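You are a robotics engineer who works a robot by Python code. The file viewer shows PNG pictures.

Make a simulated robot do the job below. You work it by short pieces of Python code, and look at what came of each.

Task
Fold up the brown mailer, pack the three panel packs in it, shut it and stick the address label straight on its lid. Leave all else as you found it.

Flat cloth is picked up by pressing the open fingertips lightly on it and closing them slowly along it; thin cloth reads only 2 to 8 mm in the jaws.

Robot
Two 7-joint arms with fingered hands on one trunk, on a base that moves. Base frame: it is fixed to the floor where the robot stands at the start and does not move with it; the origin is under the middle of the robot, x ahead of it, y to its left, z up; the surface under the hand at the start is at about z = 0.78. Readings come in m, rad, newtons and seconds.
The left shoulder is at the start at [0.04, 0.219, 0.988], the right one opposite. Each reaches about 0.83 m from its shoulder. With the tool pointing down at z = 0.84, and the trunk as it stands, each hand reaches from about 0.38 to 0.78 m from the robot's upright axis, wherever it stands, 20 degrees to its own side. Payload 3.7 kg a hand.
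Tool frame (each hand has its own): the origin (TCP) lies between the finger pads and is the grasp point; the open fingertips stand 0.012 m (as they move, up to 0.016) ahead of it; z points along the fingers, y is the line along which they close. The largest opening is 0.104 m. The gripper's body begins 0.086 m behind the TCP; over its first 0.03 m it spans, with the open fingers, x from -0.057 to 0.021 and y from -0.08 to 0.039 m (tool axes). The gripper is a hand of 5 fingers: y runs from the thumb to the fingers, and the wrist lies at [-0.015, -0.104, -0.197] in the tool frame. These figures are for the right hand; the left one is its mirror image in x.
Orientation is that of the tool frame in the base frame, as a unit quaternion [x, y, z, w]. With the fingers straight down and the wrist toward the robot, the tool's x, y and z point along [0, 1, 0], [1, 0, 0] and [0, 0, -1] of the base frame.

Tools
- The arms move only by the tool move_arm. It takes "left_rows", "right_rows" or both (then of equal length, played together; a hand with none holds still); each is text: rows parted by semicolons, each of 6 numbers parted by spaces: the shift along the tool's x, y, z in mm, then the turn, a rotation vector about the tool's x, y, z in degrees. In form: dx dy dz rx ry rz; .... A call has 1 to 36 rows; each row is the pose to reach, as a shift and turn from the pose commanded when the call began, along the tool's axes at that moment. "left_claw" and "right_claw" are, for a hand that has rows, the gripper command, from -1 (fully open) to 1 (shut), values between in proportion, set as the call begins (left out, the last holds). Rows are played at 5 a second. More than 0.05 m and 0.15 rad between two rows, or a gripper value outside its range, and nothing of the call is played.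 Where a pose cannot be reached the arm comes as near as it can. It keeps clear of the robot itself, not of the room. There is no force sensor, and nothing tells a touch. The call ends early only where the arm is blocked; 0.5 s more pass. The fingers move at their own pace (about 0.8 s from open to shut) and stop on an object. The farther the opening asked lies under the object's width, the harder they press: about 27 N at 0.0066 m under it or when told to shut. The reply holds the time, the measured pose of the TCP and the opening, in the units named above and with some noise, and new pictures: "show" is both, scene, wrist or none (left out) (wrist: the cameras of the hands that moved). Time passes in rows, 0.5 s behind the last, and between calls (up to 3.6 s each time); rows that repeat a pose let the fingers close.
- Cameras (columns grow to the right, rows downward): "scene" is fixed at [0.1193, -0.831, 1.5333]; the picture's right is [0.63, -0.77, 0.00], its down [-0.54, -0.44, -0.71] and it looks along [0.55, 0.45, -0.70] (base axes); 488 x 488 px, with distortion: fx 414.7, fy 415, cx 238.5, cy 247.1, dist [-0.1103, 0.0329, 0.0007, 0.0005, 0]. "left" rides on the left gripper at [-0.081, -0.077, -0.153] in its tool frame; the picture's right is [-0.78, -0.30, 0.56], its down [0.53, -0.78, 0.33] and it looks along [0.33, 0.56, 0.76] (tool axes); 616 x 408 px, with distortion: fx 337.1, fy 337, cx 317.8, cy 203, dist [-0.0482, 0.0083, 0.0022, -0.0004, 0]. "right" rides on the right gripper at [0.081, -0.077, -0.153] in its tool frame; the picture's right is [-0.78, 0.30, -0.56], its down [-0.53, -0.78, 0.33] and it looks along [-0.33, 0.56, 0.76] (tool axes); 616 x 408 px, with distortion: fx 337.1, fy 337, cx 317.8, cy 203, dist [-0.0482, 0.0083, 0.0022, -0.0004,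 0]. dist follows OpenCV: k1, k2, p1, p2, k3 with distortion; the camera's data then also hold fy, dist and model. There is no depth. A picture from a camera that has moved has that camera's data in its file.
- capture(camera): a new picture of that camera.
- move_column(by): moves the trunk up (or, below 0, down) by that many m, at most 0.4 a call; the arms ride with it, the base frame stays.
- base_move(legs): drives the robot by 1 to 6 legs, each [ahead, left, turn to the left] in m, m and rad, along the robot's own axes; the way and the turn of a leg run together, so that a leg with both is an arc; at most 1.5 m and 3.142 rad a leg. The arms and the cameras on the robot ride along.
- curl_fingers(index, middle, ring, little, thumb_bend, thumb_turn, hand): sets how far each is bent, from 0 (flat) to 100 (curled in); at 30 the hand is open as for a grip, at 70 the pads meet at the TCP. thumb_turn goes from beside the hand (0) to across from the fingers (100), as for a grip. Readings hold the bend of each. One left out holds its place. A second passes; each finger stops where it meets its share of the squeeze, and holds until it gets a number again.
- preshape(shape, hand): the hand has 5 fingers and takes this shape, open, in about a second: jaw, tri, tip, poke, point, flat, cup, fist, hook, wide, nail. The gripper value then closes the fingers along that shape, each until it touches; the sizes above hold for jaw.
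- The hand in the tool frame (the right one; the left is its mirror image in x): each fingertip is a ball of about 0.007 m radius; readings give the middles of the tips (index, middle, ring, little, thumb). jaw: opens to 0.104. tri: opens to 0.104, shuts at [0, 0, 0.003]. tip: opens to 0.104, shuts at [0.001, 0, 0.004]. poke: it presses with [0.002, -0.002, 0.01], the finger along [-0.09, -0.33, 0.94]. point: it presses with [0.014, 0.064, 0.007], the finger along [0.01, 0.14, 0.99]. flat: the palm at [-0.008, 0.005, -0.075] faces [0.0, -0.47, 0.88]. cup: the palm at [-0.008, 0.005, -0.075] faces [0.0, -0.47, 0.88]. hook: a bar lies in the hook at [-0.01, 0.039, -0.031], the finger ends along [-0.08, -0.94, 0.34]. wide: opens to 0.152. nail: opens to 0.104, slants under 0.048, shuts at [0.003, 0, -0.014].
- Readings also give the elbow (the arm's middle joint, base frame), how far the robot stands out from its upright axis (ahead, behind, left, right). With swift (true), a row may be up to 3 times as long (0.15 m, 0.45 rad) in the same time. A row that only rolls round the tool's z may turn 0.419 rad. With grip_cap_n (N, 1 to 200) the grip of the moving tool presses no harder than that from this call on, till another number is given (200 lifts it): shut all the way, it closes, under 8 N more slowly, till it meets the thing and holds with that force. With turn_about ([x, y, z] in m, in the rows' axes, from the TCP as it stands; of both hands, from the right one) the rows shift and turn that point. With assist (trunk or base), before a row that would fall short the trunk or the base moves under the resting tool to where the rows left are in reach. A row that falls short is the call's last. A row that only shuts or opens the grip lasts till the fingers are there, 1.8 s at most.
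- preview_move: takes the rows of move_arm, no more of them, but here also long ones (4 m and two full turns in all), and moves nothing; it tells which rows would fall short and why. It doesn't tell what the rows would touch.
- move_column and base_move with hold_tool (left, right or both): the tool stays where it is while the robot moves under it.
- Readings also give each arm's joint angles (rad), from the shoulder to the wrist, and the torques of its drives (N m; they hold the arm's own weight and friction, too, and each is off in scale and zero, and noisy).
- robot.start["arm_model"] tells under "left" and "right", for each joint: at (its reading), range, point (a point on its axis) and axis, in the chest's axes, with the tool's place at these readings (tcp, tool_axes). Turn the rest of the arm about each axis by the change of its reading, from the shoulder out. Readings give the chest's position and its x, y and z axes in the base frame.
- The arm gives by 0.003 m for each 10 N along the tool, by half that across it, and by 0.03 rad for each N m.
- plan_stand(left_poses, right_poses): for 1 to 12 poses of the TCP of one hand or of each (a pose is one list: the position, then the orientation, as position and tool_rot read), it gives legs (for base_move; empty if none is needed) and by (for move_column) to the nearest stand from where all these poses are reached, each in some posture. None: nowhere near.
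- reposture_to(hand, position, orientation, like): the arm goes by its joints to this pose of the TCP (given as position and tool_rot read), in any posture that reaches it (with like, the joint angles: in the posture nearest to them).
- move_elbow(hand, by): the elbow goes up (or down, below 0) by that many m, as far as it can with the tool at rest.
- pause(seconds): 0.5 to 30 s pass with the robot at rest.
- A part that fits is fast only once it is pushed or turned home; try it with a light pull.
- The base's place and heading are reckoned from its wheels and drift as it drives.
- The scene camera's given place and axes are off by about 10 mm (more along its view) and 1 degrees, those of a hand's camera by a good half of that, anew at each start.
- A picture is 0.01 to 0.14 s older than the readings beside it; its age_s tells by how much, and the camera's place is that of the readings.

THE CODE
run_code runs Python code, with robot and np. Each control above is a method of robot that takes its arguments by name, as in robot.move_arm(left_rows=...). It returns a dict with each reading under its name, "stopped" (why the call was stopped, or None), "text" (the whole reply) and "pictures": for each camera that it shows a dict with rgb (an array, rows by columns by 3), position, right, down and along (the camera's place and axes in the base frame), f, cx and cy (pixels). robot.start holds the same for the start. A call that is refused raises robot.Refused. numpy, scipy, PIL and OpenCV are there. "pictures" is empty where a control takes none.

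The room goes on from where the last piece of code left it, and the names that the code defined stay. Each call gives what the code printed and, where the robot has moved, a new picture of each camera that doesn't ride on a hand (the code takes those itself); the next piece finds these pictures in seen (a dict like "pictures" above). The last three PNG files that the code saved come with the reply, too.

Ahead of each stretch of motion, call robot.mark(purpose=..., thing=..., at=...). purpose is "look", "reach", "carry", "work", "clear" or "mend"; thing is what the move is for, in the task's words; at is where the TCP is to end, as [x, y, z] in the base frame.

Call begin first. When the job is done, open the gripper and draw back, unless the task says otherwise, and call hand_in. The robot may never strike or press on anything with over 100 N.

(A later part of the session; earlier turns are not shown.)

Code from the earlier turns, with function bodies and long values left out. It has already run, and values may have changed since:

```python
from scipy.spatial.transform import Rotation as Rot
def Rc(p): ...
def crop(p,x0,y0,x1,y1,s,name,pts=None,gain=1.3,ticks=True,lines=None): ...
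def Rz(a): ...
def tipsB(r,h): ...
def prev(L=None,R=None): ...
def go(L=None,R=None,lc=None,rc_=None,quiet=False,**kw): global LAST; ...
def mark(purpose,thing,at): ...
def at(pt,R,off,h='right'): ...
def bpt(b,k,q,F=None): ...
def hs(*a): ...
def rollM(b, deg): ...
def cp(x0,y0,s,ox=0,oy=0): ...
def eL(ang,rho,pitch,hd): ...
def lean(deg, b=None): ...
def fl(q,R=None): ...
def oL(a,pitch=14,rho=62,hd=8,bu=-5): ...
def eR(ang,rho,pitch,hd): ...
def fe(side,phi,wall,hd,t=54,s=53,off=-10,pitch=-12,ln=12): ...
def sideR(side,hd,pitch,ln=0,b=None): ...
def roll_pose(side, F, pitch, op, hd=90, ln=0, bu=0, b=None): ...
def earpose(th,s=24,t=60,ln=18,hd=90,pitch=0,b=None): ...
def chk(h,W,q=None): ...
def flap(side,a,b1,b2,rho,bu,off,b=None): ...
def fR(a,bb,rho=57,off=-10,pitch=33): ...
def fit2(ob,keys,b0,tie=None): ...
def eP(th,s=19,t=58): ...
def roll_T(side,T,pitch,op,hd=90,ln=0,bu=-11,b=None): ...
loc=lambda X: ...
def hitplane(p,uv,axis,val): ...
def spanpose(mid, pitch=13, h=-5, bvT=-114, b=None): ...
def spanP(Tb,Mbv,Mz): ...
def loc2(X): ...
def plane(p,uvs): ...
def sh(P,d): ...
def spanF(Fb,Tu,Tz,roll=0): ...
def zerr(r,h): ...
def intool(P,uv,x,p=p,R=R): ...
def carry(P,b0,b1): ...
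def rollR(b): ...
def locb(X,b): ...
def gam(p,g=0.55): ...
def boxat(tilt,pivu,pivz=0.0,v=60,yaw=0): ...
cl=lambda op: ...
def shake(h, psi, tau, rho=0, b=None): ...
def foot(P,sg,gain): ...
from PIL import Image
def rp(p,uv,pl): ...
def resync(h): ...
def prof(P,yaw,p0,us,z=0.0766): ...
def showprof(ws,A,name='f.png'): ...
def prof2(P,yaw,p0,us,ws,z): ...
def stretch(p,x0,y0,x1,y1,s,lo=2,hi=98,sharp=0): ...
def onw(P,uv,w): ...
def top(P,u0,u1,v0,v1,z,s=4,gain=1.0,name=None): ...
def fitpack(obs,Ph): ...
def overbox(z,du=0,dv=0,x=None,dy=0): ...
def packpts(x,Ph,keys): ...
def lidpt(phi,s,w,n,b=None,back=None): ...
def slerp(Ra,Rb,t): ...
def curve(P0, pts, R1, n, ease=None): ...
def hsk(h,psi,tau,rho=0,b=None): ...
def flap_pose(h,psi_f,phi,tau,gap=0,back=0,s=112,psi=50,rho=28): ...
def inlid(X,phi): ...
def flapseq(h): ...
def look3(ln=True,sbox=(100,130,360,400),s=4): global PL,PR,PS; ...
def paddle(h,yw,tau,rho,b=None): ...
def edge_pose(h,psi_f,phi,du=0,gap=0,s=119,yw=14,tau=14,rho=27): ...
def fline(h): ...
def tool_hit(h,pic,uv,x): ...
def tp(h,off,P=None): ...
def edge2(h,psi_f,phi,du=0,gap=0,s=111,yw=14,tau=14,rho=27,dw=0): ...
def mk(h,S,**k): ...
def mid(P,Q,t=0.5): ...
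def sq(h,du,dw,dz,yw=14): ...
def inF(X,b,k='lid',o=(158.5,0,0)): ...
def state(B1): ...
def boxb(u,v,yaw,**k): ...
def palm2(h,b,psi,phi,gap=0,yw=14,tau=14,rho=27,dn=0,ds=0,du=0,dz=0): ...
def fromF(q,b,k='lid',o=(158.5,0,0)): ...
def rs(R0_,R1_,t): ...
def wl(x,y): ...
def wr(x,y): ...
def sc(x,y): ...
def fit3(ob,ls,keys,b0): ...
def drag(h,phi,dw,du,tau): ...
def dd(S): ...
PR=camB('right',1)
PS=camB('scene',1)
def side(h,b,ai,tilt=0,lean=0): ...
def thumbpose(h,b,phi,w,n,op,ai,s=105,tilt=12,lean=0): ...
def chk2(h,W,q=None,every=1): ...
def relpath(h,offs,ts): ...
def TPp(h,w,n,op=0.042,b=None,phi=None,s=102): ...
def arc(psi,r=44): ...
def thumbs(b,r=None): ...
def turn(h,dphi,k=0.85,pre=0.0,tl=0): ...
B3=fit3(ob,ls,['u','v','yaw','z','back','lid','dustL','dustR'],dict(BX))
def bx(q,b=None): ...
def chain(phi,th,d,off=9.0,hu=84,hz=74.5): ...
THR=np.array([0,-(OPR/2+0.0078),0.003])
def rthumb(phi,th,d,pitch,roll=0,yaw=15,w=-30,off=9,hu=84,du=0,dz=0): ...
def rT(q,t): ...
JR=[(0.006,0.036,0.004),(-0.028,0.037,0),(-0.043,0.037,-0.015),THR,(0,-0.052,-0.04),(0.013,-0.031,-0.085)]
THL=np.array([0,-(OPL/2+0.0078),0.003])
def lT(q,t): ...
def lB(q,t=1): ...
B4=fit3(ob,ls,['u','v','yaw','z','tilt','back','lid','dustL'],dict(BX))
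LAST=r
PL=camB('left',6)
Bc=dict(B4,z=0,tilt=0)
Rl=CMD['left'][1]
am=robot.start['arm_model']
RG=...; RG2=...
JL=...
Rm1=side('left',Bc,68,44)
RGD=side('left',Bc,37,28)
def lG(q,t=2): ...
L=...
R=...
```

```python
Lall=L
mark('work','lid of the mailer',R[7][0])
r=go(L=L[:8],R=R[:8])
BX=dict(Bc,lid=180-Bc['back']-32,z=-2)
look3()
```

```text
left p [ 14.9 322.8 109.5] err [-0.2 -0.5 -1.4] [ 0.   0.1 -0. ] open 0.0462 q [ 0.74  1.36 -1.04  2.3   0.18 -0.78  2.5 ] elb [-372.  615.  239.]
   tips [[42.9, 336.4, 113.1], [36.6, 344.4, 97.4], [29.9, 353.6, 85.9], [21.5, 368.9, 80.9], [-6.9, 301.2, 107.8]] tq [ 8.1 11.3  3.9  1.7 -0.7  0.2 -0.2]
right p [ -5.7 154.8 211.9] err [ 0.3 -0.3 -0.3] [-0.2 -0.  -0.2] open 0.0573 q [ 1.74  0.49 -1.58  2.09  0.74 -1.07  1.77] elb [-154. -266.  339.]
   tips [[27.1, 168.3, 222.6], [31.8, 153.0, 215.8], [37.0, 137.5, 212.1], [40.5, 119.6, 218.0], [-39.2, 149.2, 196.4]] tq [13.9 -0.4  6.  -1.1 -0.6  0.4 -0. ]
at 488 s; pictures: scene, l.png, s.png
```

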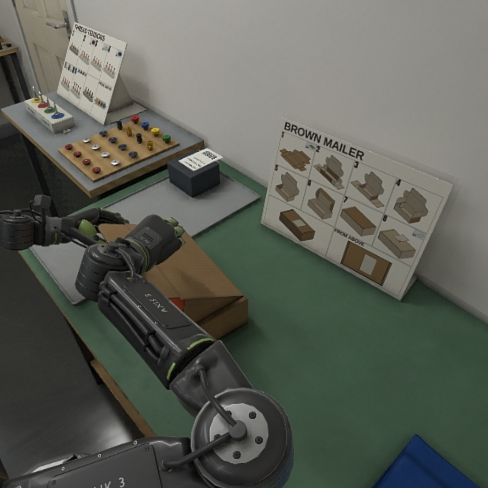

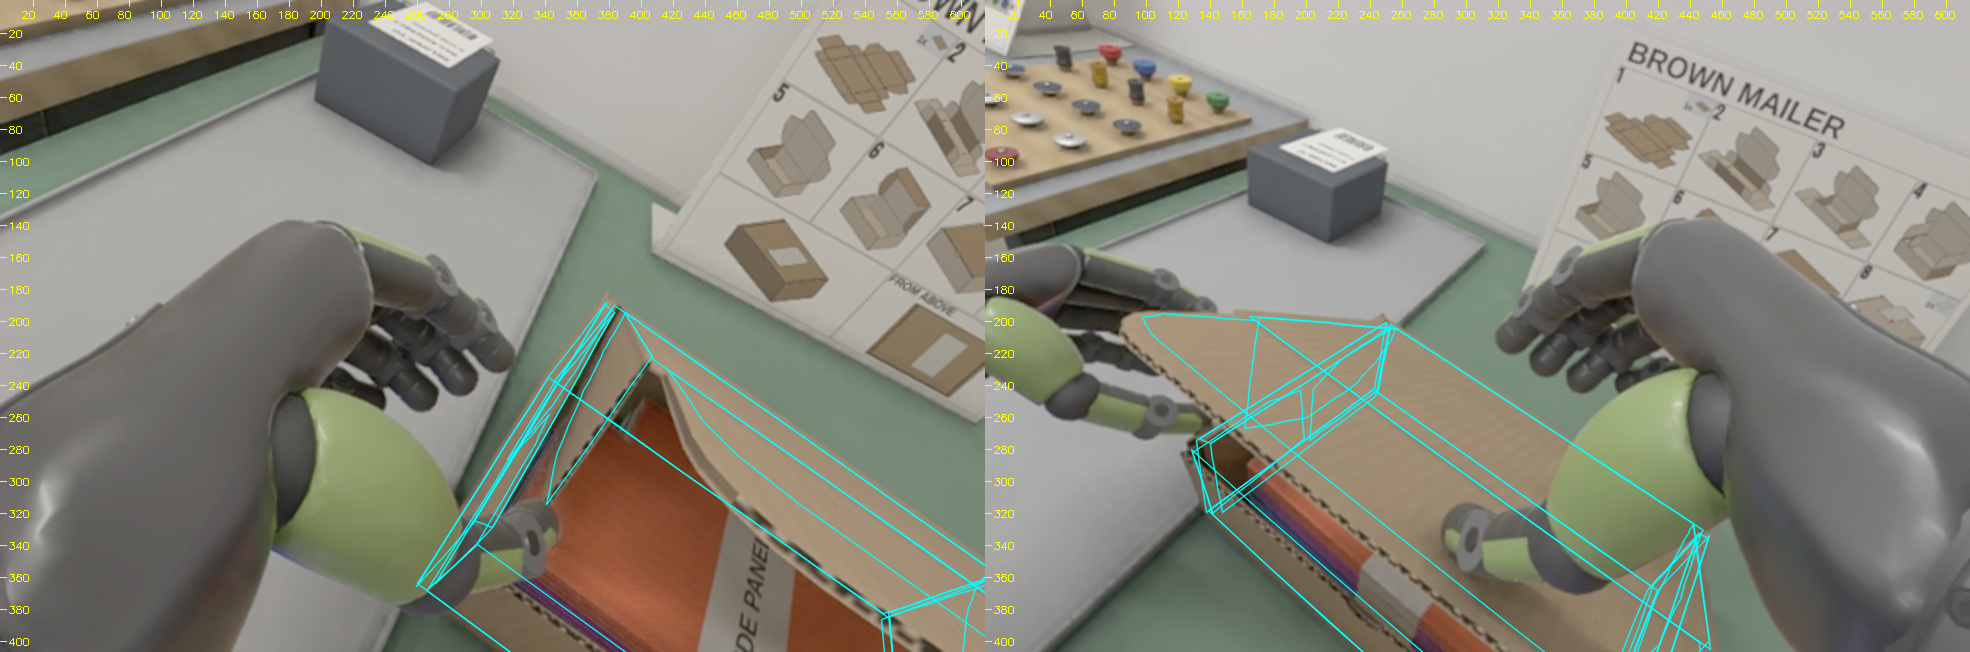

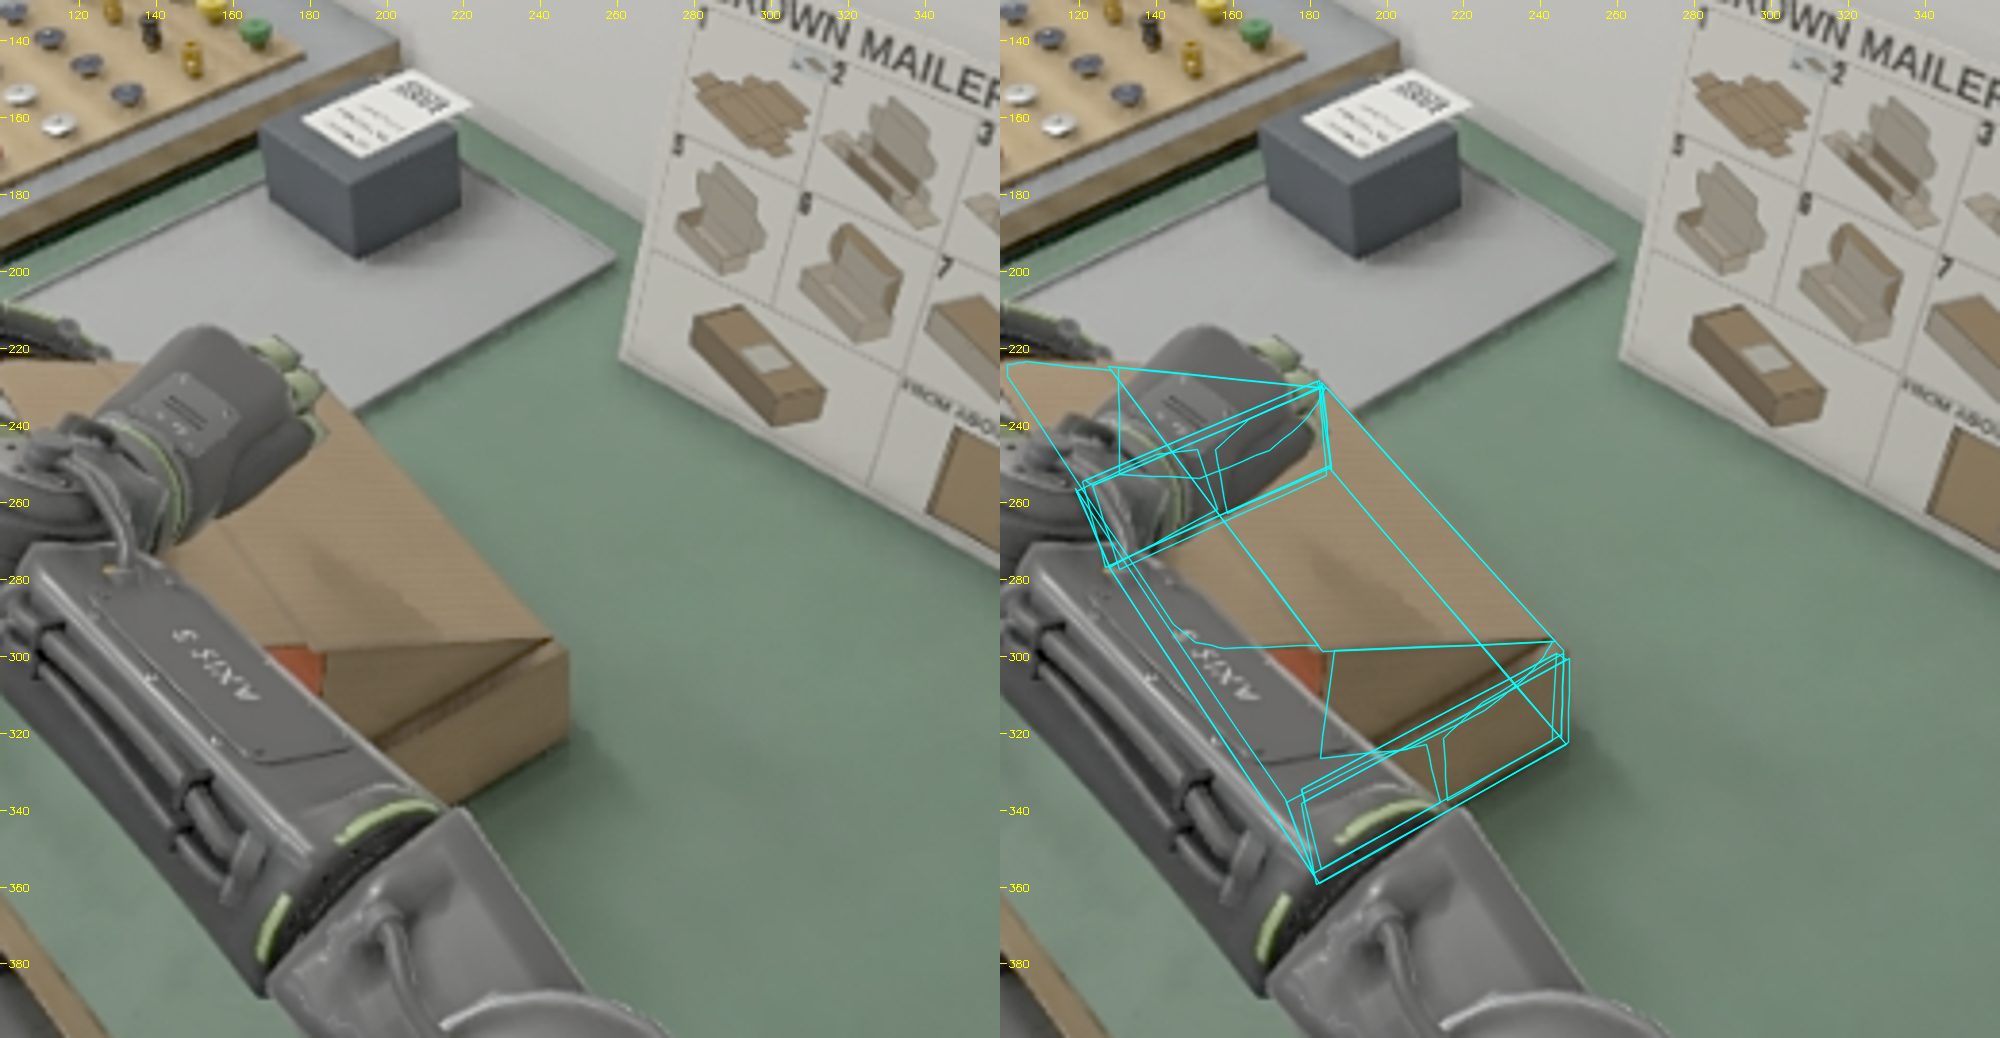

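```python
a=crop(gam(PL),260,170,470,408,4.4,None,gain=1.6); b=crop(gam(PR),70,180,310,408,4.2,None,gain=1.3)
Image.fromarray(hs(a,b)).save('l.png')
print(locb(PL['position'],Bc),locb(PR['position'],Bc))
```

```text
[-181.683  156.657  255.596] [-192.472  -56.722  351.591]
at 488 s; pictures: l.png
```

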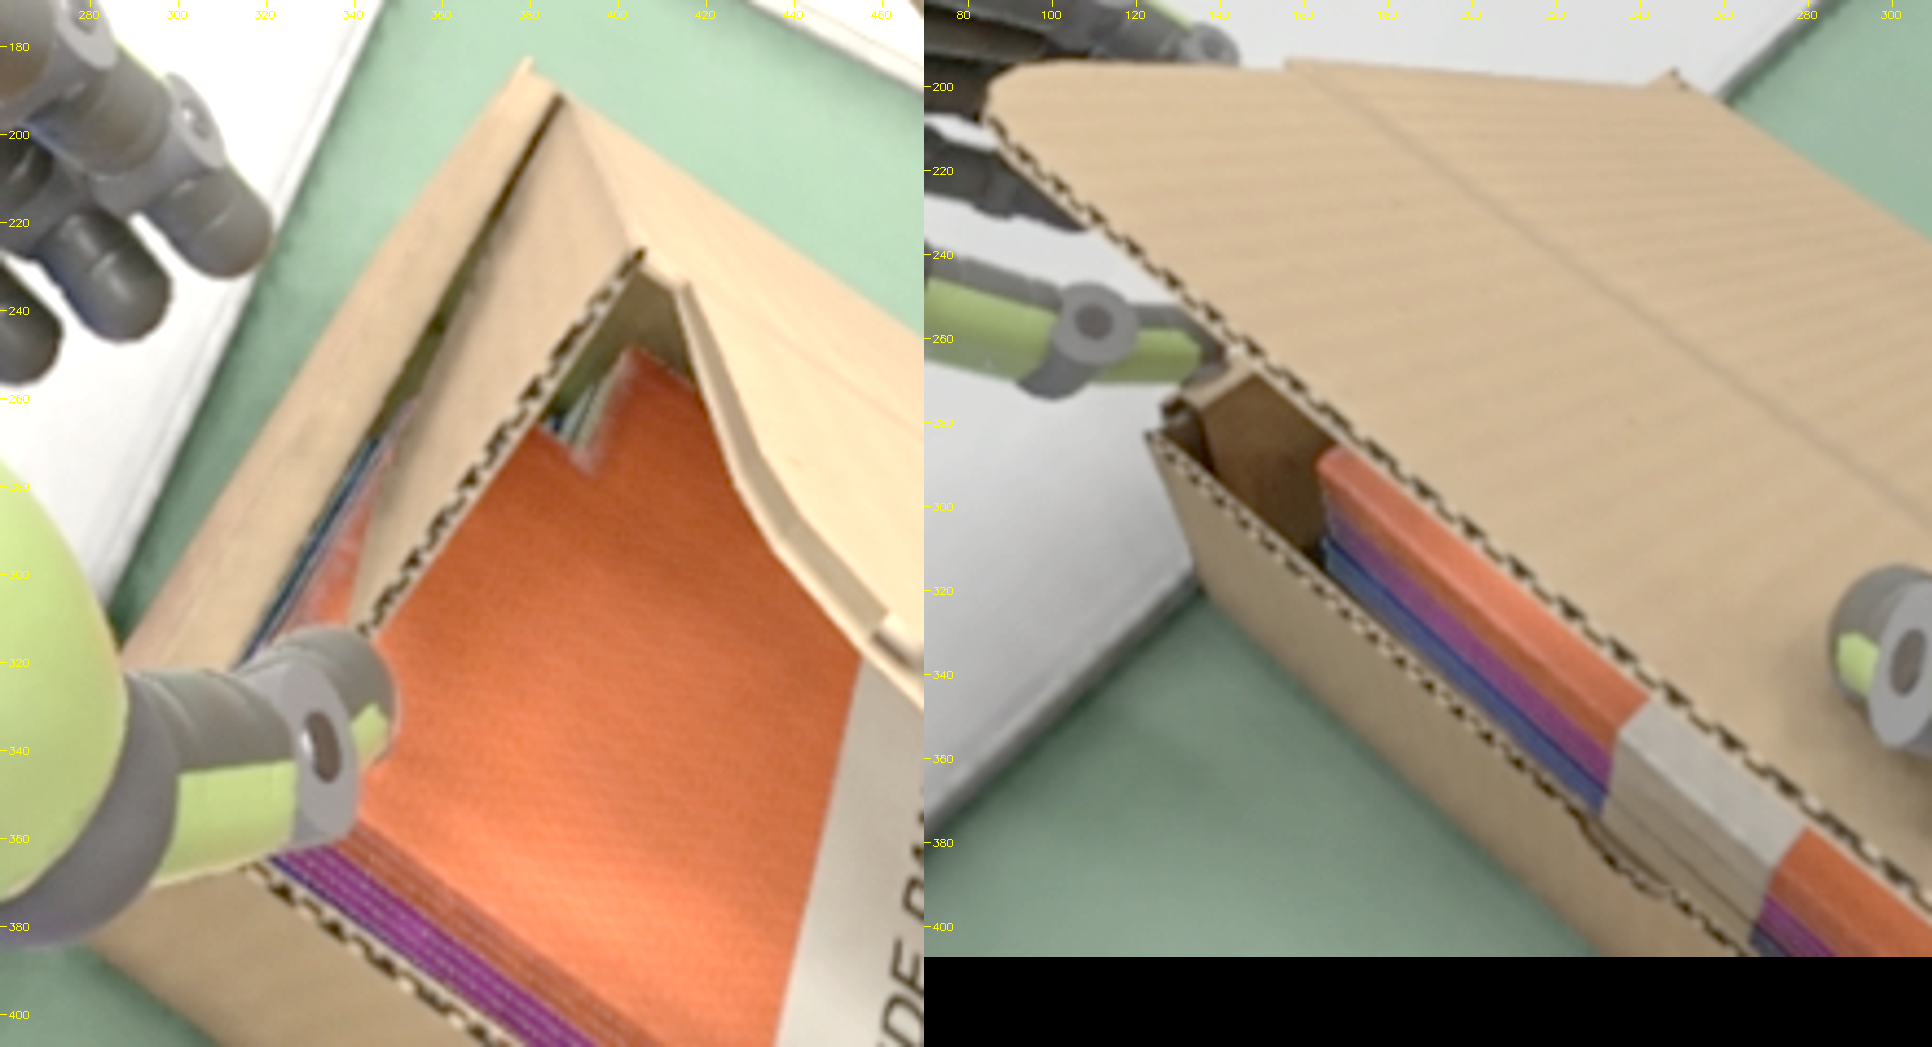

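```python
ob=[(PS,'base',(80.5,-139),sc(568,735)),(PS,'lid',(317,-126.5),sc(325,650)),(PS,'lid',(158.5,-126.5),sc(551,639)),
(PL,'lid',(317,126.5),(405,227)),(PL,'dustL',(286,196),(342,313)),(PL,'outL',(82,215),(379.5,183)),(PL,'tuck',(317,122),(414,235)),
(PR,'lid',(317,126.5),(156,194)),(PR,'outL',(82,215),(248,197)),(PR,'front',(-158.5,134),(122.5,283)),(PR,'base',(-80.5,139),(135,320))]
ls=[(PR,'tuck',(388,104),(388,-104),(148,263.5)),(PR,'tuck',(388,104),(388,-104),(280,374)),(PL,'tuck',(388,104),(388,-104),wl(850,600)),(PL,'front',(-158.5,134),(-158.5,-134),(345,386))]
B5=fit3(ob,ls,['u','v','yaw','z','back','lid','tuck','dustL'],dict(BX))
print('phi',180-B5['back']-B5['lid'],'thumbR in tuck',inF(tipsB(LAST,'right')[4],B5,'tuck',(317,0,0)).round(1),'thumbL',locb(tipsB(LAST,'left')[4],B5).round(1))
def lineof(w,z,u0=-58,u1=25): return bpt(B5,'base',[(u0,w,z),(u1,w,z)])
a=crop(gam(PL),305,250,365,330,12,None,gain=1.8); b=crop(gam(PL),305,250,365,330,12,None,gain=1.8,lines=[lineof(121,z) for z in(44.5,30,16,1.5)]+[lineof(130.5,77)])
c=crop(gam(PR),150,275,190,325,14,None,gain=1.6,lines=[bpt(B5,'base',[(-58,121,44.5),(-58,121,1.5)])])
Image.fromarray(hs(hs(a,b),c)).save('l.png')
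```

```text
{'u': 57.5, 'v': 168.4, 'yaw': -8.0, 'z': 4.0, 'back': 86.2, 'lid': 64.0, 'tuck': 2.5, 'dustL': 96.1} res [-3.1, 0.9, -3.2, 0.1, 0.1, -1.9, 0.9, 0.5, -0.7, 2.9, -0.6, 3.0, 0.1, -1.8, 3.6, 3.8, -0.8, 1.6, -0.4, -3.8, -1.3, -1.7, -0.3, 0.9, -0.2, 6.0]
phi 29.822664301377486 thumbR in tuck [ 53.  -32.5 -12.8] thumbL [-82.3 122.5 103.8]
at 488 s; pictures: l.png
```

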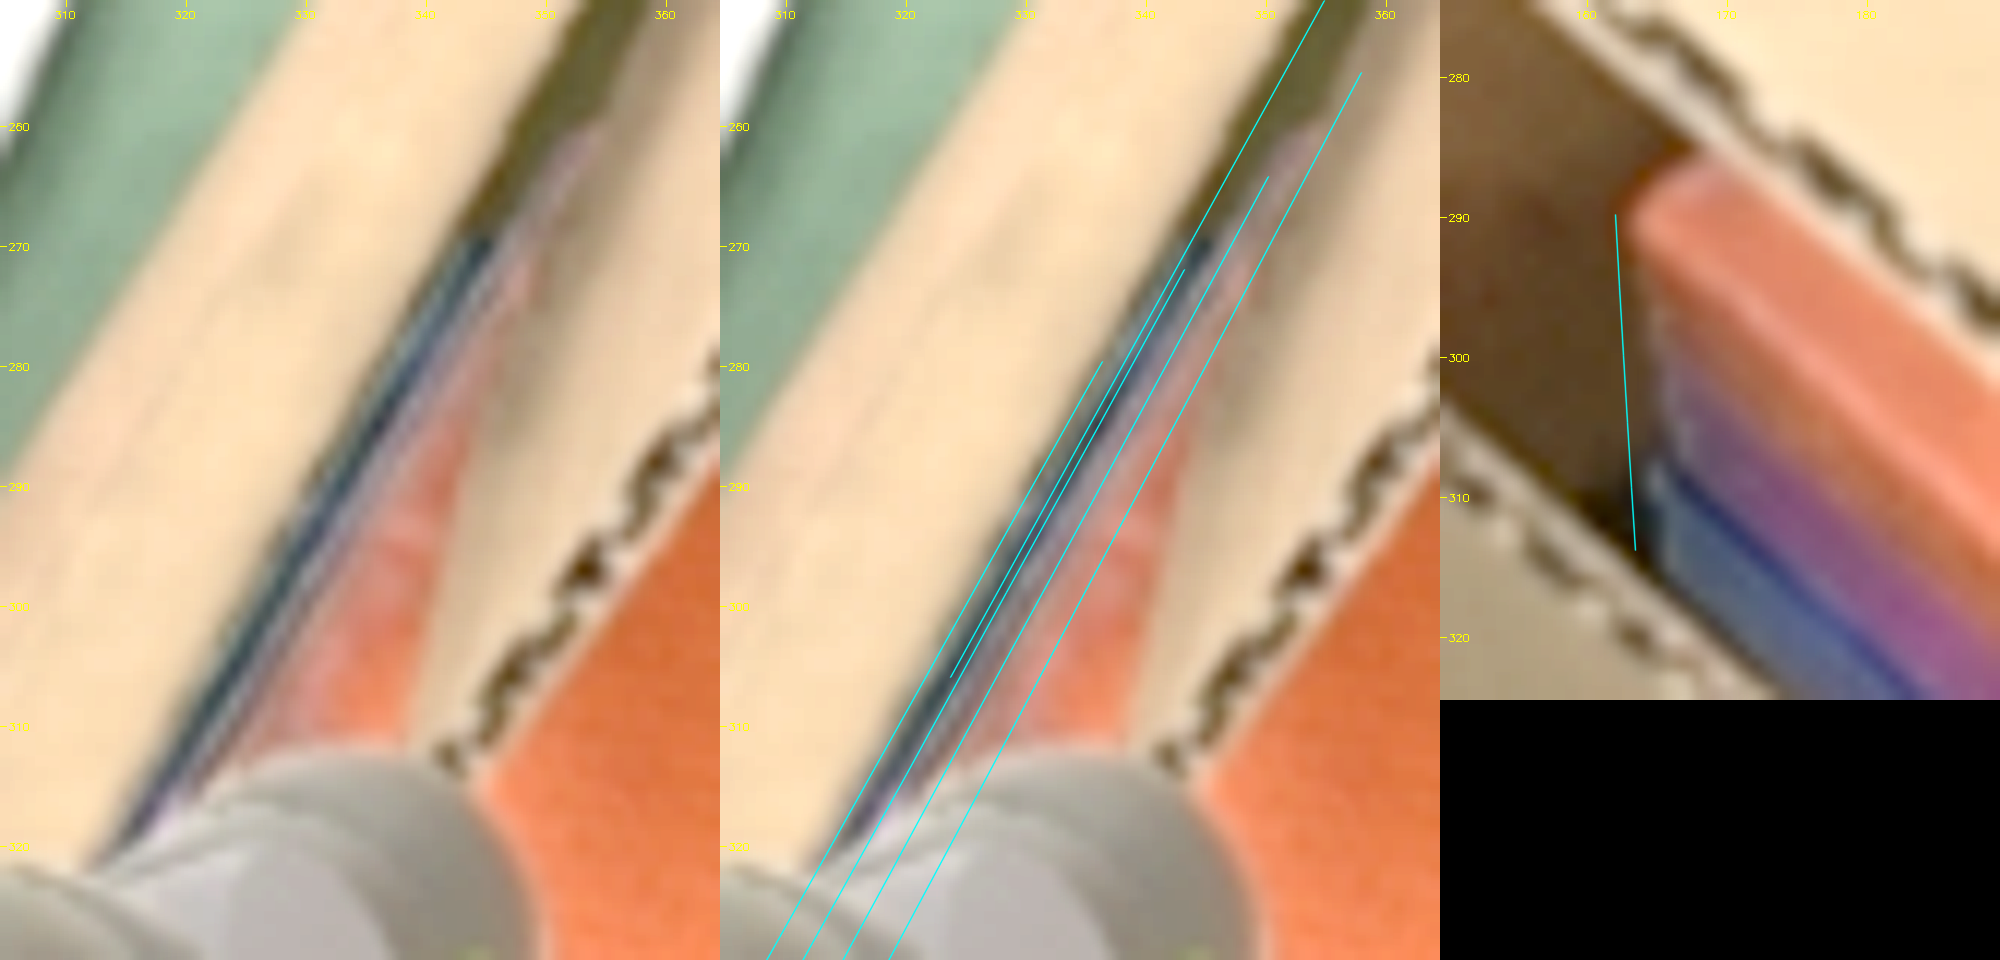

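```python
yw=20-(B4['yaw']-B3['yaw'])
R=[rthumb(f,0,d_,p_,r_,yw,off=9.4,hu=81,w=-31) for f,d_,p_,r_ in[(29,55,21,25),(26,53,22,24),(23,52,24,23),(20.5,52,25,22)]]
mark('work','lid of the mailer',R[-1][0])
r=go(R=R)
BX=dict(Bc,lid=180-Bc['back']-21,z=-2)
look3()
a=crop(gam(PL),260,170,470,408,4.4,None,gain=1.6); b=crop(gam(PR),70,170,310,408,4.2,None,gain=1.3)
Image.fromarray(hs(a,b)).save('l2.png')
```

```text
right p [-23.6 155.6 177.9] err [-1.6 -1.3  2.8] [-0.1 -0.   0.1] open 0.057 q [ 1.66  0.45 -1.64  2.2   0.48 -1.21  1.87] elb [-147. -257.  317.]
   tips [[8.1, 169.0, 191.8], [13.2, 153.3, 186.1], [18.4, 137.6, 183.7], [20.8, 119.9, 190.7], [-53.1, 152.1, 161.2]] tq [10.5 -0.8  3.  -0.6  0.1  0.2 -0.2]
at 489 s; pictures: scene, l.png, s.png, l2.png
```

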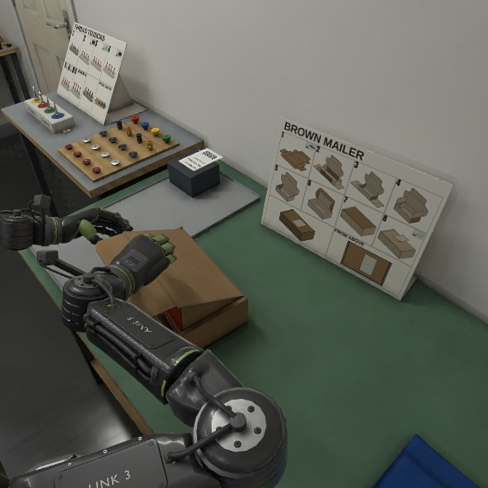

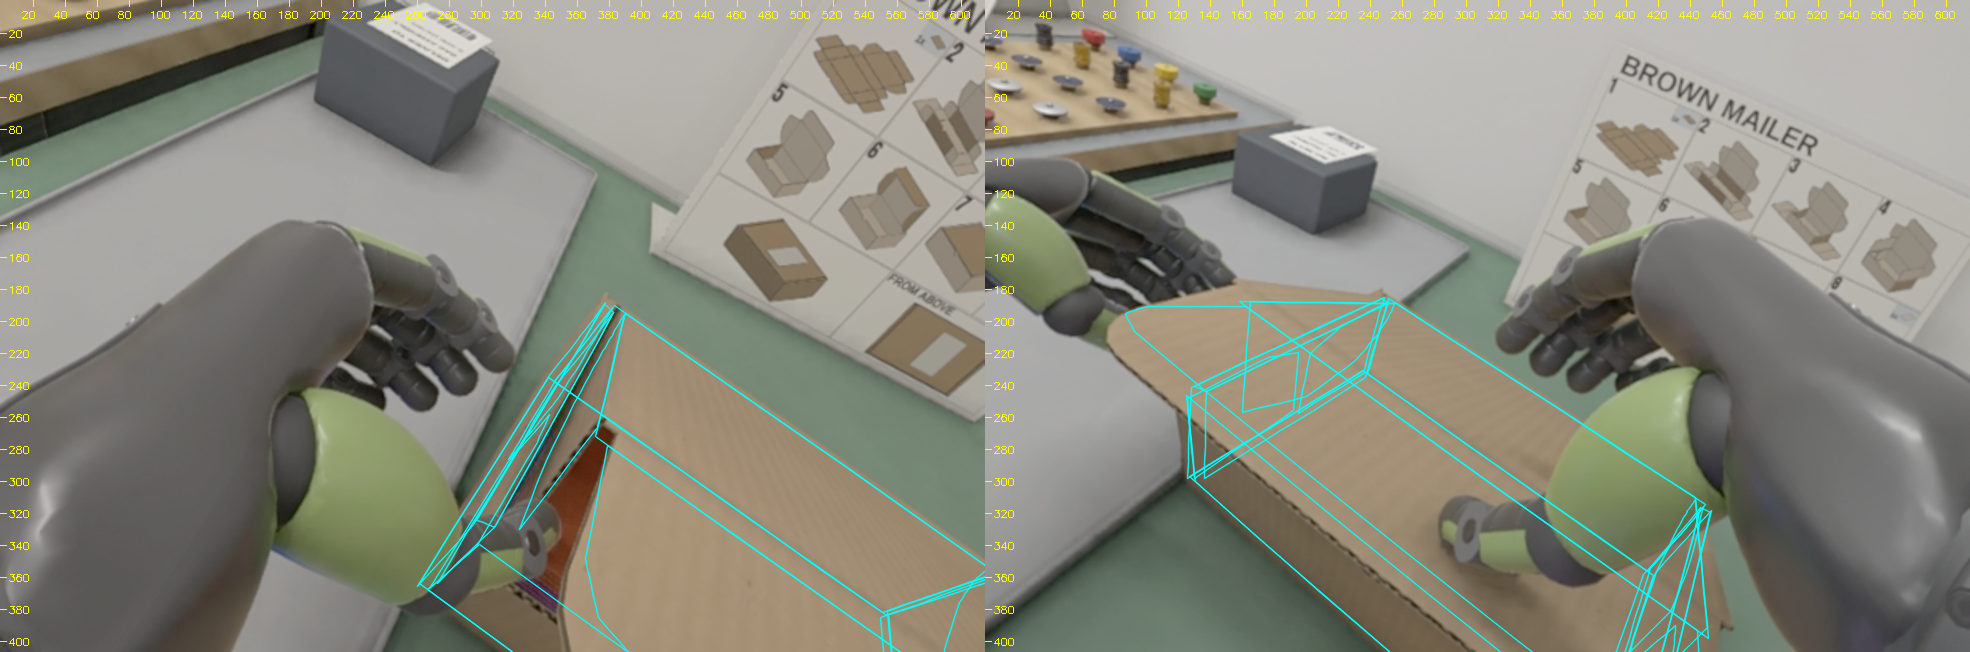

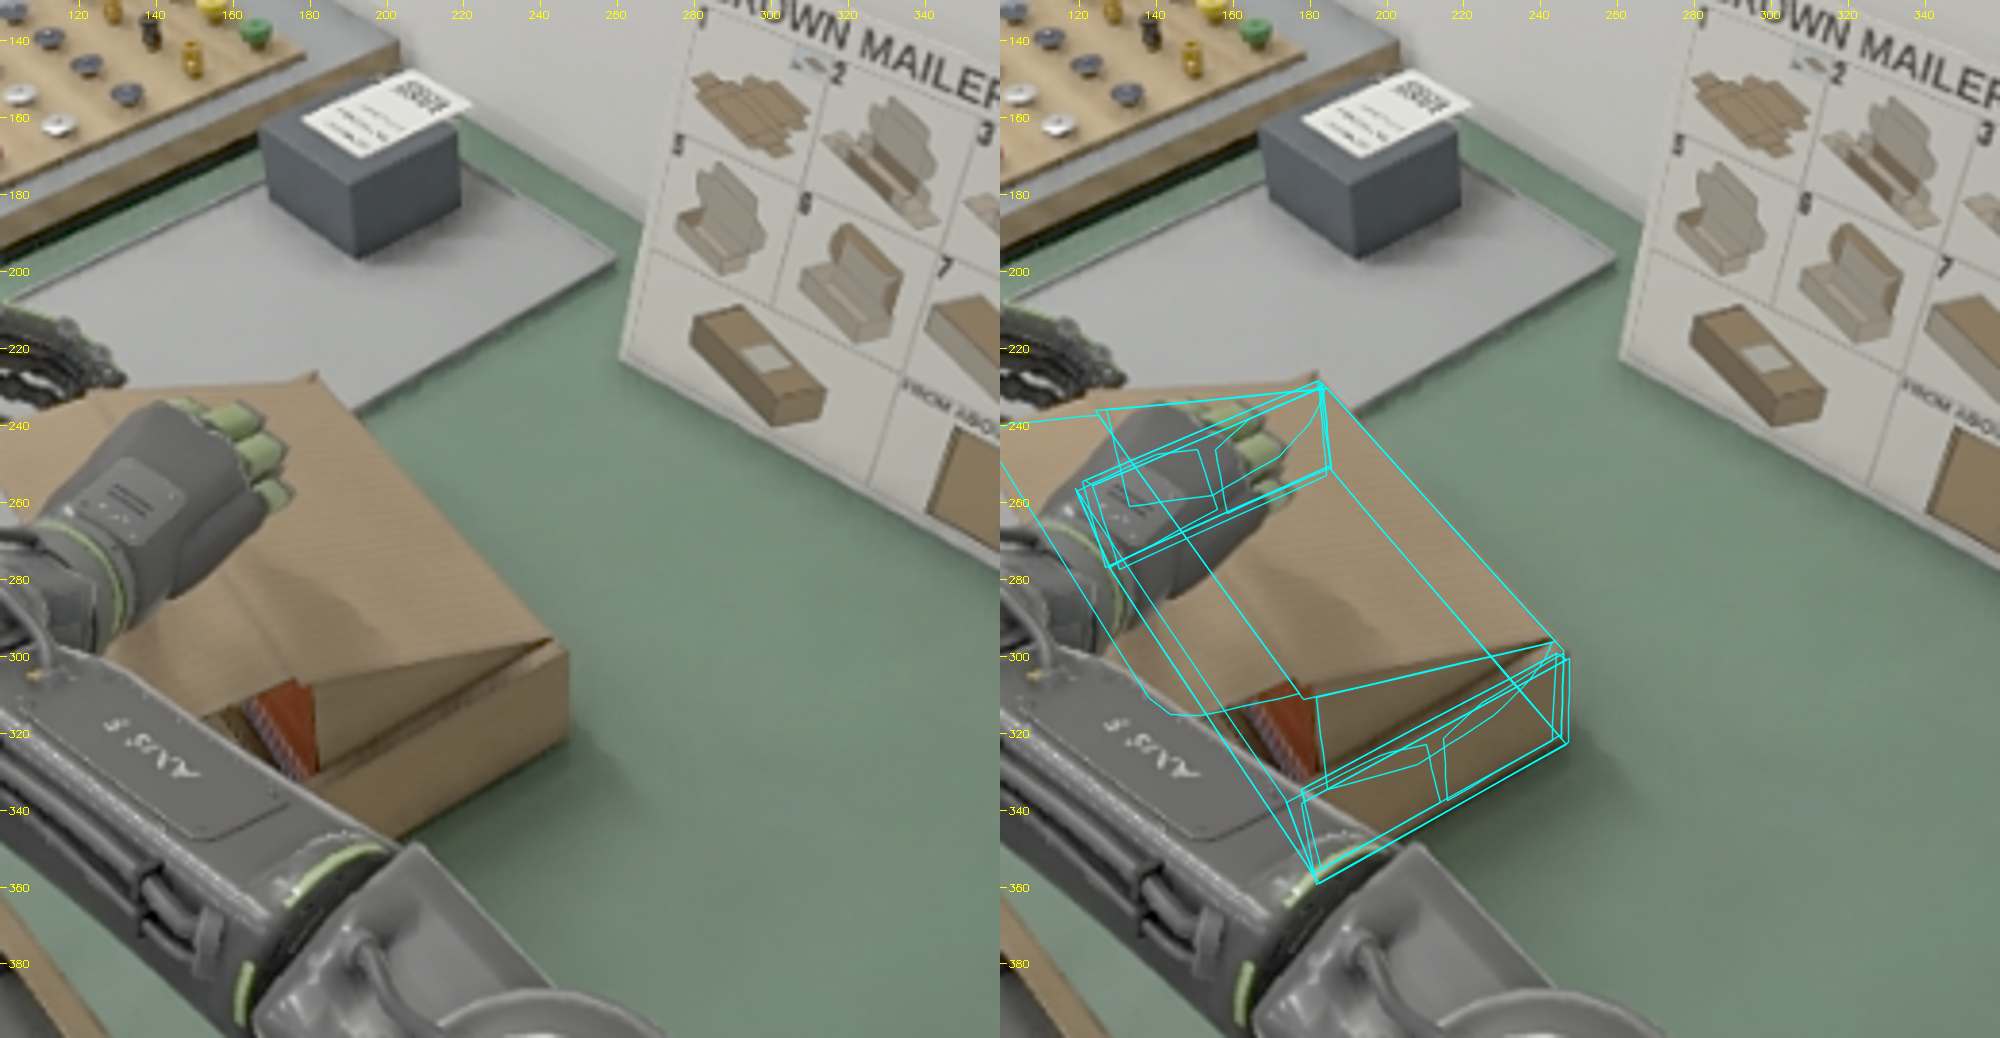

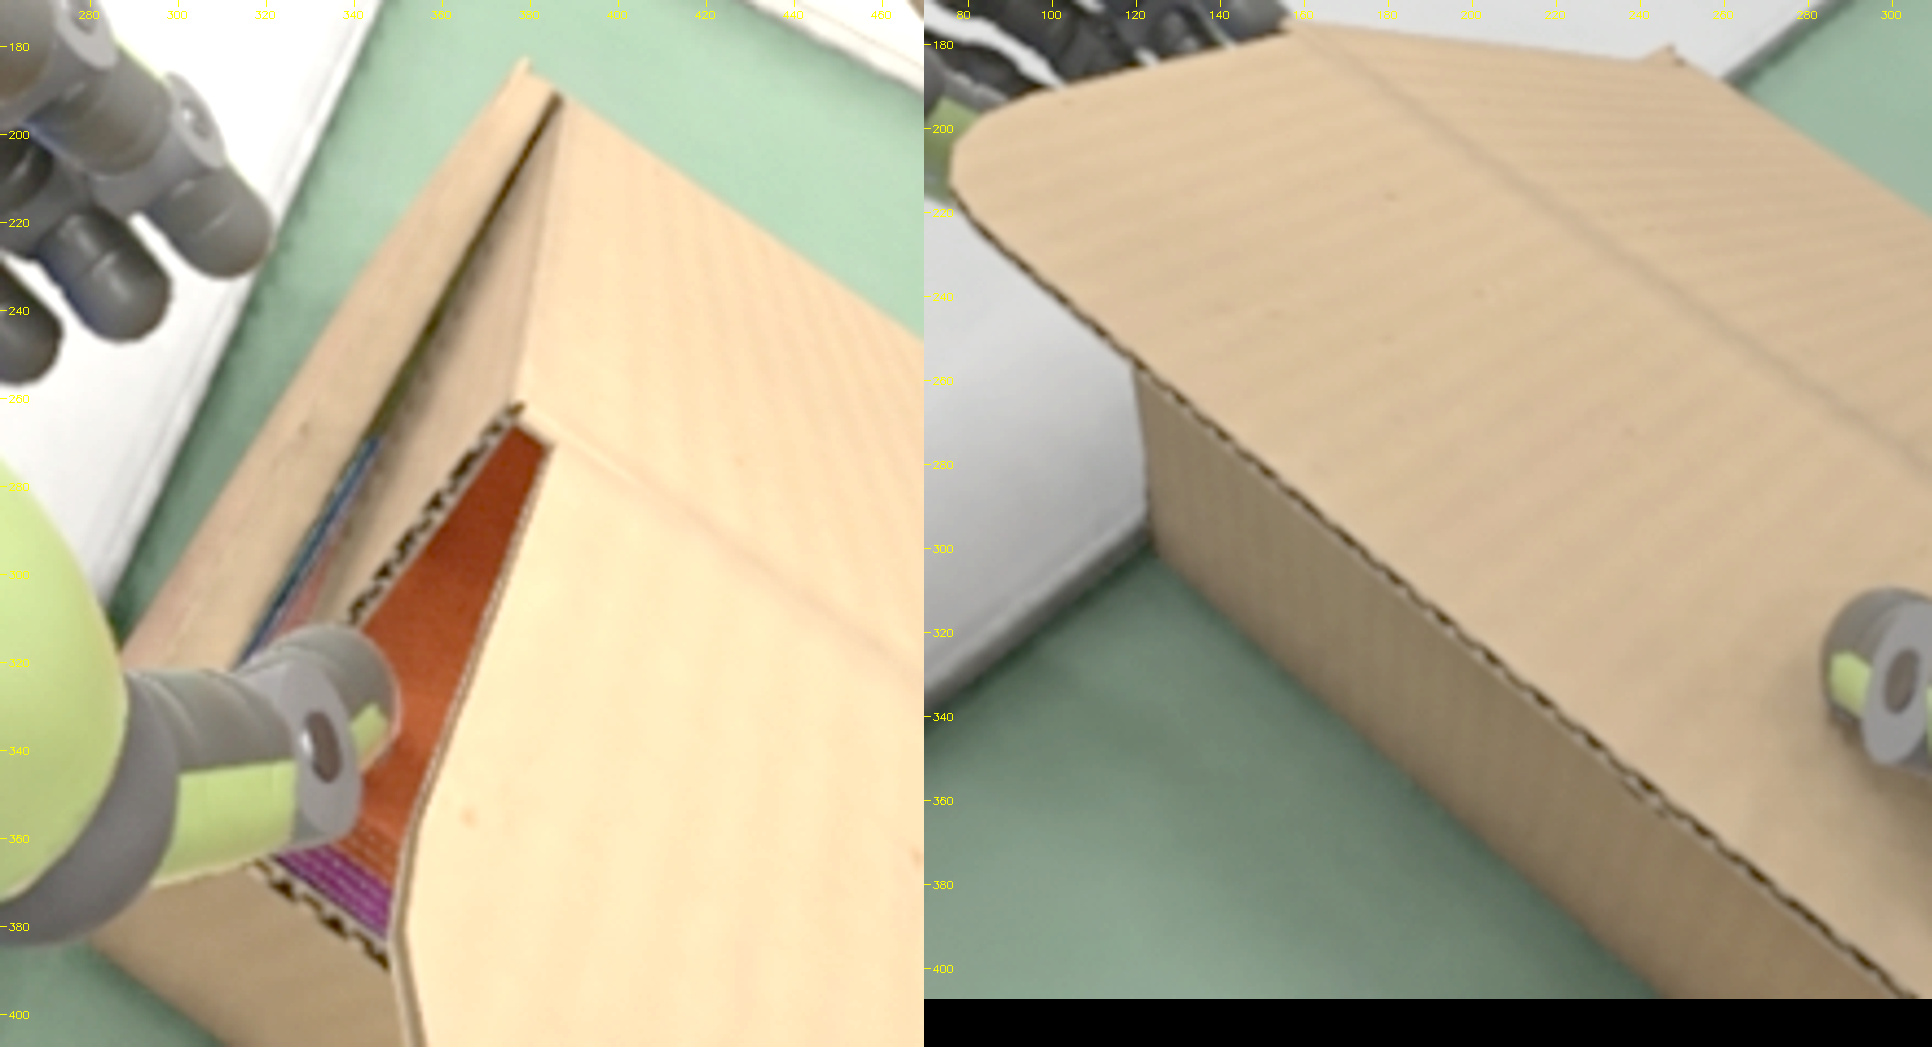

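```python
R=[rthumb(f,0,d_,p_,r_,yw,off=9.4,hu=81,w=w_) for f,d_,p_,r_,w_ in[(26,53,22,24,-31),(33,53,18,27,-31),(41,53,14,30,-31),(49,53,10,33,-31),(56,53,6,36,-33),(62,53,3,39,-44)]]
Ra=R[-1][1]; Rb=side('right',Bc,90,32)
def rB(q,t): return at(bx(q),rs(Ra,Rb,t),THR,'right')
print(locb(tp('right',THR,R[-1]),Bc),Rot.from_matrix(Rb@Ra.T).magnitude()*57.3)
R+=[rB((-6,-84,274),.1),rB((-6,-128,270),.2),rB((-8,-172,256),.3),rB((-12,-212,232),.42),rB((-18,-246,200),.54),rB((-24,-274,164),.66),rB((-29,-296,124),.78),rB((-32,-311,84),.9),rB((-34,-318,50),1)]
L=[lG(q) for q in[(-87,136,107),(-80,154,101),(-60,166,90),(-32,168,76),(-4,164,66),(13,156,62),(15,150,62),(15,144,62),(15,134,62),(15,118,62),(15,99,62),(15,82,62),(15,71,62),(10,78,70),(-10,100,92)]]
chk2('right',R,every=2); chk2('left',L,every=3)
prev(L,R)
print([locb(tp('right',t,R[-1]),Bc).round(0).tolist() for t in JR+[(-0.057,0,-0.09),(-0.015,-0.104,-0.197)]])
```

```text
[ -9.994 -44.    265.656] 26.474834386984238
  [  1. 154. 211.] [ 1.73  0.51 -1.57  2.05  0.77 -1.02  1.73] e 0.0001 m 0.46 elb [-158. -267.  337.]
  [ 43. 148. 249.] [ 1.79  0.51 -1.54  1.8   1.17 -0.86  1.47] e 0.0001 m 0.72 elb [-162. -268.  355.]
  [ 83. 130. 270.] [ 1.77  0.5  -1.49  1.55  1.53 -0.83  1.16] e 0.0001 m 0.90 elb [-160. -266.  352.]
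  [ 75.  43. 274.] [ 1.74  0.76 -1.45  1.68  1.59 -0.82  1.11] e 0.0001 m 0.83 elb [-201. -333.  336.]
  [ 57. -42. 236.] [ 1.62  1.03 -1.43  1.82  1.66 -0.71  1.01] e 0.0002 m 0.69 elb [-263. -392.  304.]
  [  37. -105.  167.] [ 1.43  1.25 -1.46  1.9   1.75 -0.5   0.85] e 0.0000 m 0.62 elb [-323. -424.  278.]
  [  23. -143.   86.] [ 1.16  1.33 -1.45  1.86  2.03 -0.27  0.48] e 0.0001 m 0.65 elb [-353. -432.  256.]
  [  20. -151.   52.] [ 0.96  1.31 -1.35  1.82  2.24 -0.21  0.23] e 0.0002 m 0.62 elb [-358. -431.  239.]
 max step 0.25
  [ 46. 363.  91.] [ 0.69  1.33 -1.04  2.16  0.05 -0.73  2.64] e 0.0000 m 0.35 elb [-368.  613.  225.]
  [117. 343.  63.] [ 0.78  1.08 -1.07  1.89  0.09 -0.7   2.51] e 0.0000 m 0.49 elb [-312.  580.  179.]
  [116. 321.  63.] [ 0.78  1.03 -1.08  1.91  0.07 -0.76  2.51] e 0.0000 m 0.49 elb [-302.  572.  171.]
  [109. 270.  63.] [ 0.79  0.92 -1.09  1.96  0.02 -0.92  2.51] e 0.0000 m 0.49 elb [-281.  549.  150.]
  [ 86. 291.  93.] [ 0.8   1.04 -1.06  2.08  0.1  -0.94  2.5 ] e 0.0000 m 0.43 elb [-301.  573.  174.]
 max step 0.16
every row is in reach
left fingertips at the last pose, as now bent (base frame): [[0.589, -0.198, 0.881], [0.585, -0.192, 0.866], [0.578, -0.182, 0.853], [0.57, -0.167, 0.846], [0.538, -0.232, 0.876]]
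right fingertips at the last pose, as now bent (base frame): [[0.472, -0.644, 0.839], [0.469, -0.653, 0.824], [0.467, -0.664, 0.812], [0.464, -0.683, 0.807], [0.403, -0.628, 0.835]]
[[39.0, -314.0, 55.0], [40.0, -335.0, 28.0], [40.0, -356.0, 23.0], [-34.0, -318.0, 50.0], [-49.0, -354.0, 73.0], [-28.0, -386.0, 108.0], [3.0, -427.0, 51.0], [-101.0, -496.0, 143.0]]
at 489 s; pictures: scene
```

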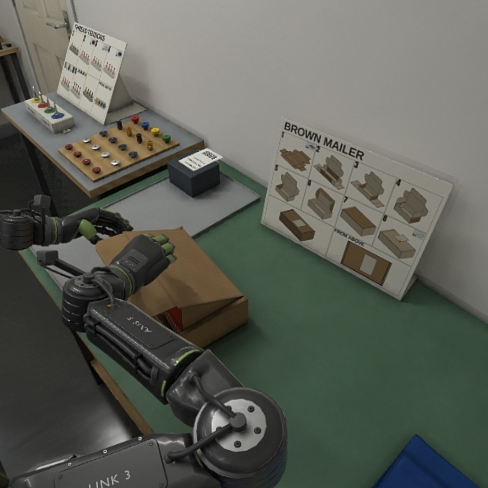

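```python
Rb=side('right',Bc,75,42)
R=R[:6]+[rB((-4,-84,276),.1),rB((-2,-128,273),.2),rB((-2,-172,258),.3),rB((-2,-212,232),.42),rB((-2,-246,198),.54),rB((-2,-272,158),.66),rB((-2,-292,116),.78),rB((-2,-305,74),.9),rB((-2,-310,40),1)]
chk2('right',R+[sh(R[-1],Rz(np.radians(Bc['yaw']))@np.array([0,x,0])) for x in(50,100,126)],every=3)
prev(L,R)
mark('mend','panel packs in the mailer',R[-1][0])
r=go(L=L,R=R)
BX=dict(Bc,v=Bc['v']-79,u=Bc['u']-11,lid=180-Bc['back']-57,z=-2)
look3(sbox=(90,150,350,420))
```

```text
[ 21. 151. 232.] [ 1.77  0.52 -1.55  1.94  0.97 -0.92  1.62] e 0.0001 m 0.58 elb [-161. -270.  348.]
  [ 83. 130. 270.] [ 1.77  0.5  -1.49  1.55  1.53 -0.83  1.16] e 0.0001 m 0.90 elb [-160. -266.  352.]
  [ 73.  -5. 262.] [ 1.75  0.88 -1.48  1.78  1.51 -0.82  1.21] e 0.0001 m 0.74 elb [-228. -362.  333.]
  [  58. -112.  161.] [ 1.55  1.2  -1.57  1.94  1.27 -0.59  1.36] e 0.0001 m 0.57 elb [-309. -418.  290.]
  [  50. -156.   42.] [ 1.18  1.26 -1.55  1.94  0.58 -0.41  1.96] e 0.0000 m 0.58 elb [-334. -425.  249.]
  [ 85. -35.  42.] [ 1.15  0.91 -1.47  1.89  0.42 -0.71  2.13] e 0.0000 m 0.62 elb [-249. -369.  209.]
 max step 0.25
every row is in reach
left fingertips at the last pose, as now bent (base frame): [[0.589, -0.198, 0.881], [0.585, -0.192, 0.866], [0.578, -0.182, 0.853], [0.57, -0.167, 0.846], [0.538, -0.232, 0.876]]
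right fingertips at the last pose, as now bent (base frame): [[0.499, -0.663, 0.828], [0.493, -0.672, 0.816], [0.487, -0.685, 0.805], [0.478, -0.702, 0.803], [0.436, -0.629, 0.825]]
Traceback (most recent call last):
  File "code333", line 6, in <module>
    r=go(L=L,R=R)
  File "code16", line 64, in go
    r=robot.move_arm(**kw); LAST=r
Refused: row 11 steps farther than a row can; nothing moved
at 489 s; pictures: scene
```

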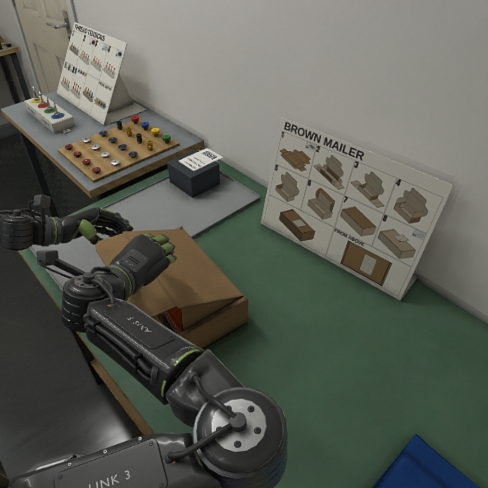

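```python
R=R[:6]+[rB((-4,-84,276),.1),rB((-2,-128,273),.2),rB((-2,-171,258),.3),rB((-2,-208,234),.4),rB((-2,-239,203),.5),rB((-2,-264,168),.6),rB((-2,-284,131),.7),rB((-2,-299,94),.8),rB((-2,-307,62),.9),rB((-2,-310,40),1)]
print(max(np.linalg.norm(a[0]-b[0]) for a,b in zip(R,R[1:])))
r=go(L=L,R=R)
BX=dict(Bc,v=Bc['v']-79,u=Bc['u']-11,lid=180-Bc['back']-57,z=-2)
look3(sbox=(90,150,350,420))
```

```text
0.04765973075141053
left p [ 87.7 292.9  93.2] err [ 1.2  2.  -0.2] [ 0.   0.1 -0.1] open 0.0466 q [ 0.8   1.05 -1.06  2.09  0.1  -0.93  2.5 ] elb [-304.  572.  176.]
   tips [[114.0, 309.6, 96.8], [107.3, 316.2, 80.6], [100.1, 324.0, 68.5], [90.2, 338.1, 62.4], [68.3, 269.0, 92.1]] tq [10.   7.6  4.2  3.2 -1.   0.1 -0.2]
right p [  50.6 -156.6   41.1] err [ 0.9 -0.4 -0.9] [ 0.2 -0.3  0. ] open 0.0575 q [ 1.18  1.26 -1.53  1.95  0.58 -0.42  1.96] elb [-336. -429.  241.]
   tips [[86.8, -164.3, 43.0], [81.7, -175.1, 30.3], [77.3, -187.8, 20.3], [71.9, -206.0, 18.3], [18.1, -139.8, 39.1]] tq [ 9.6  4.   6.6  1.1 -0.4  0.7 -0. ]
at 494 s; pictures: scene, l.png, s.png
```

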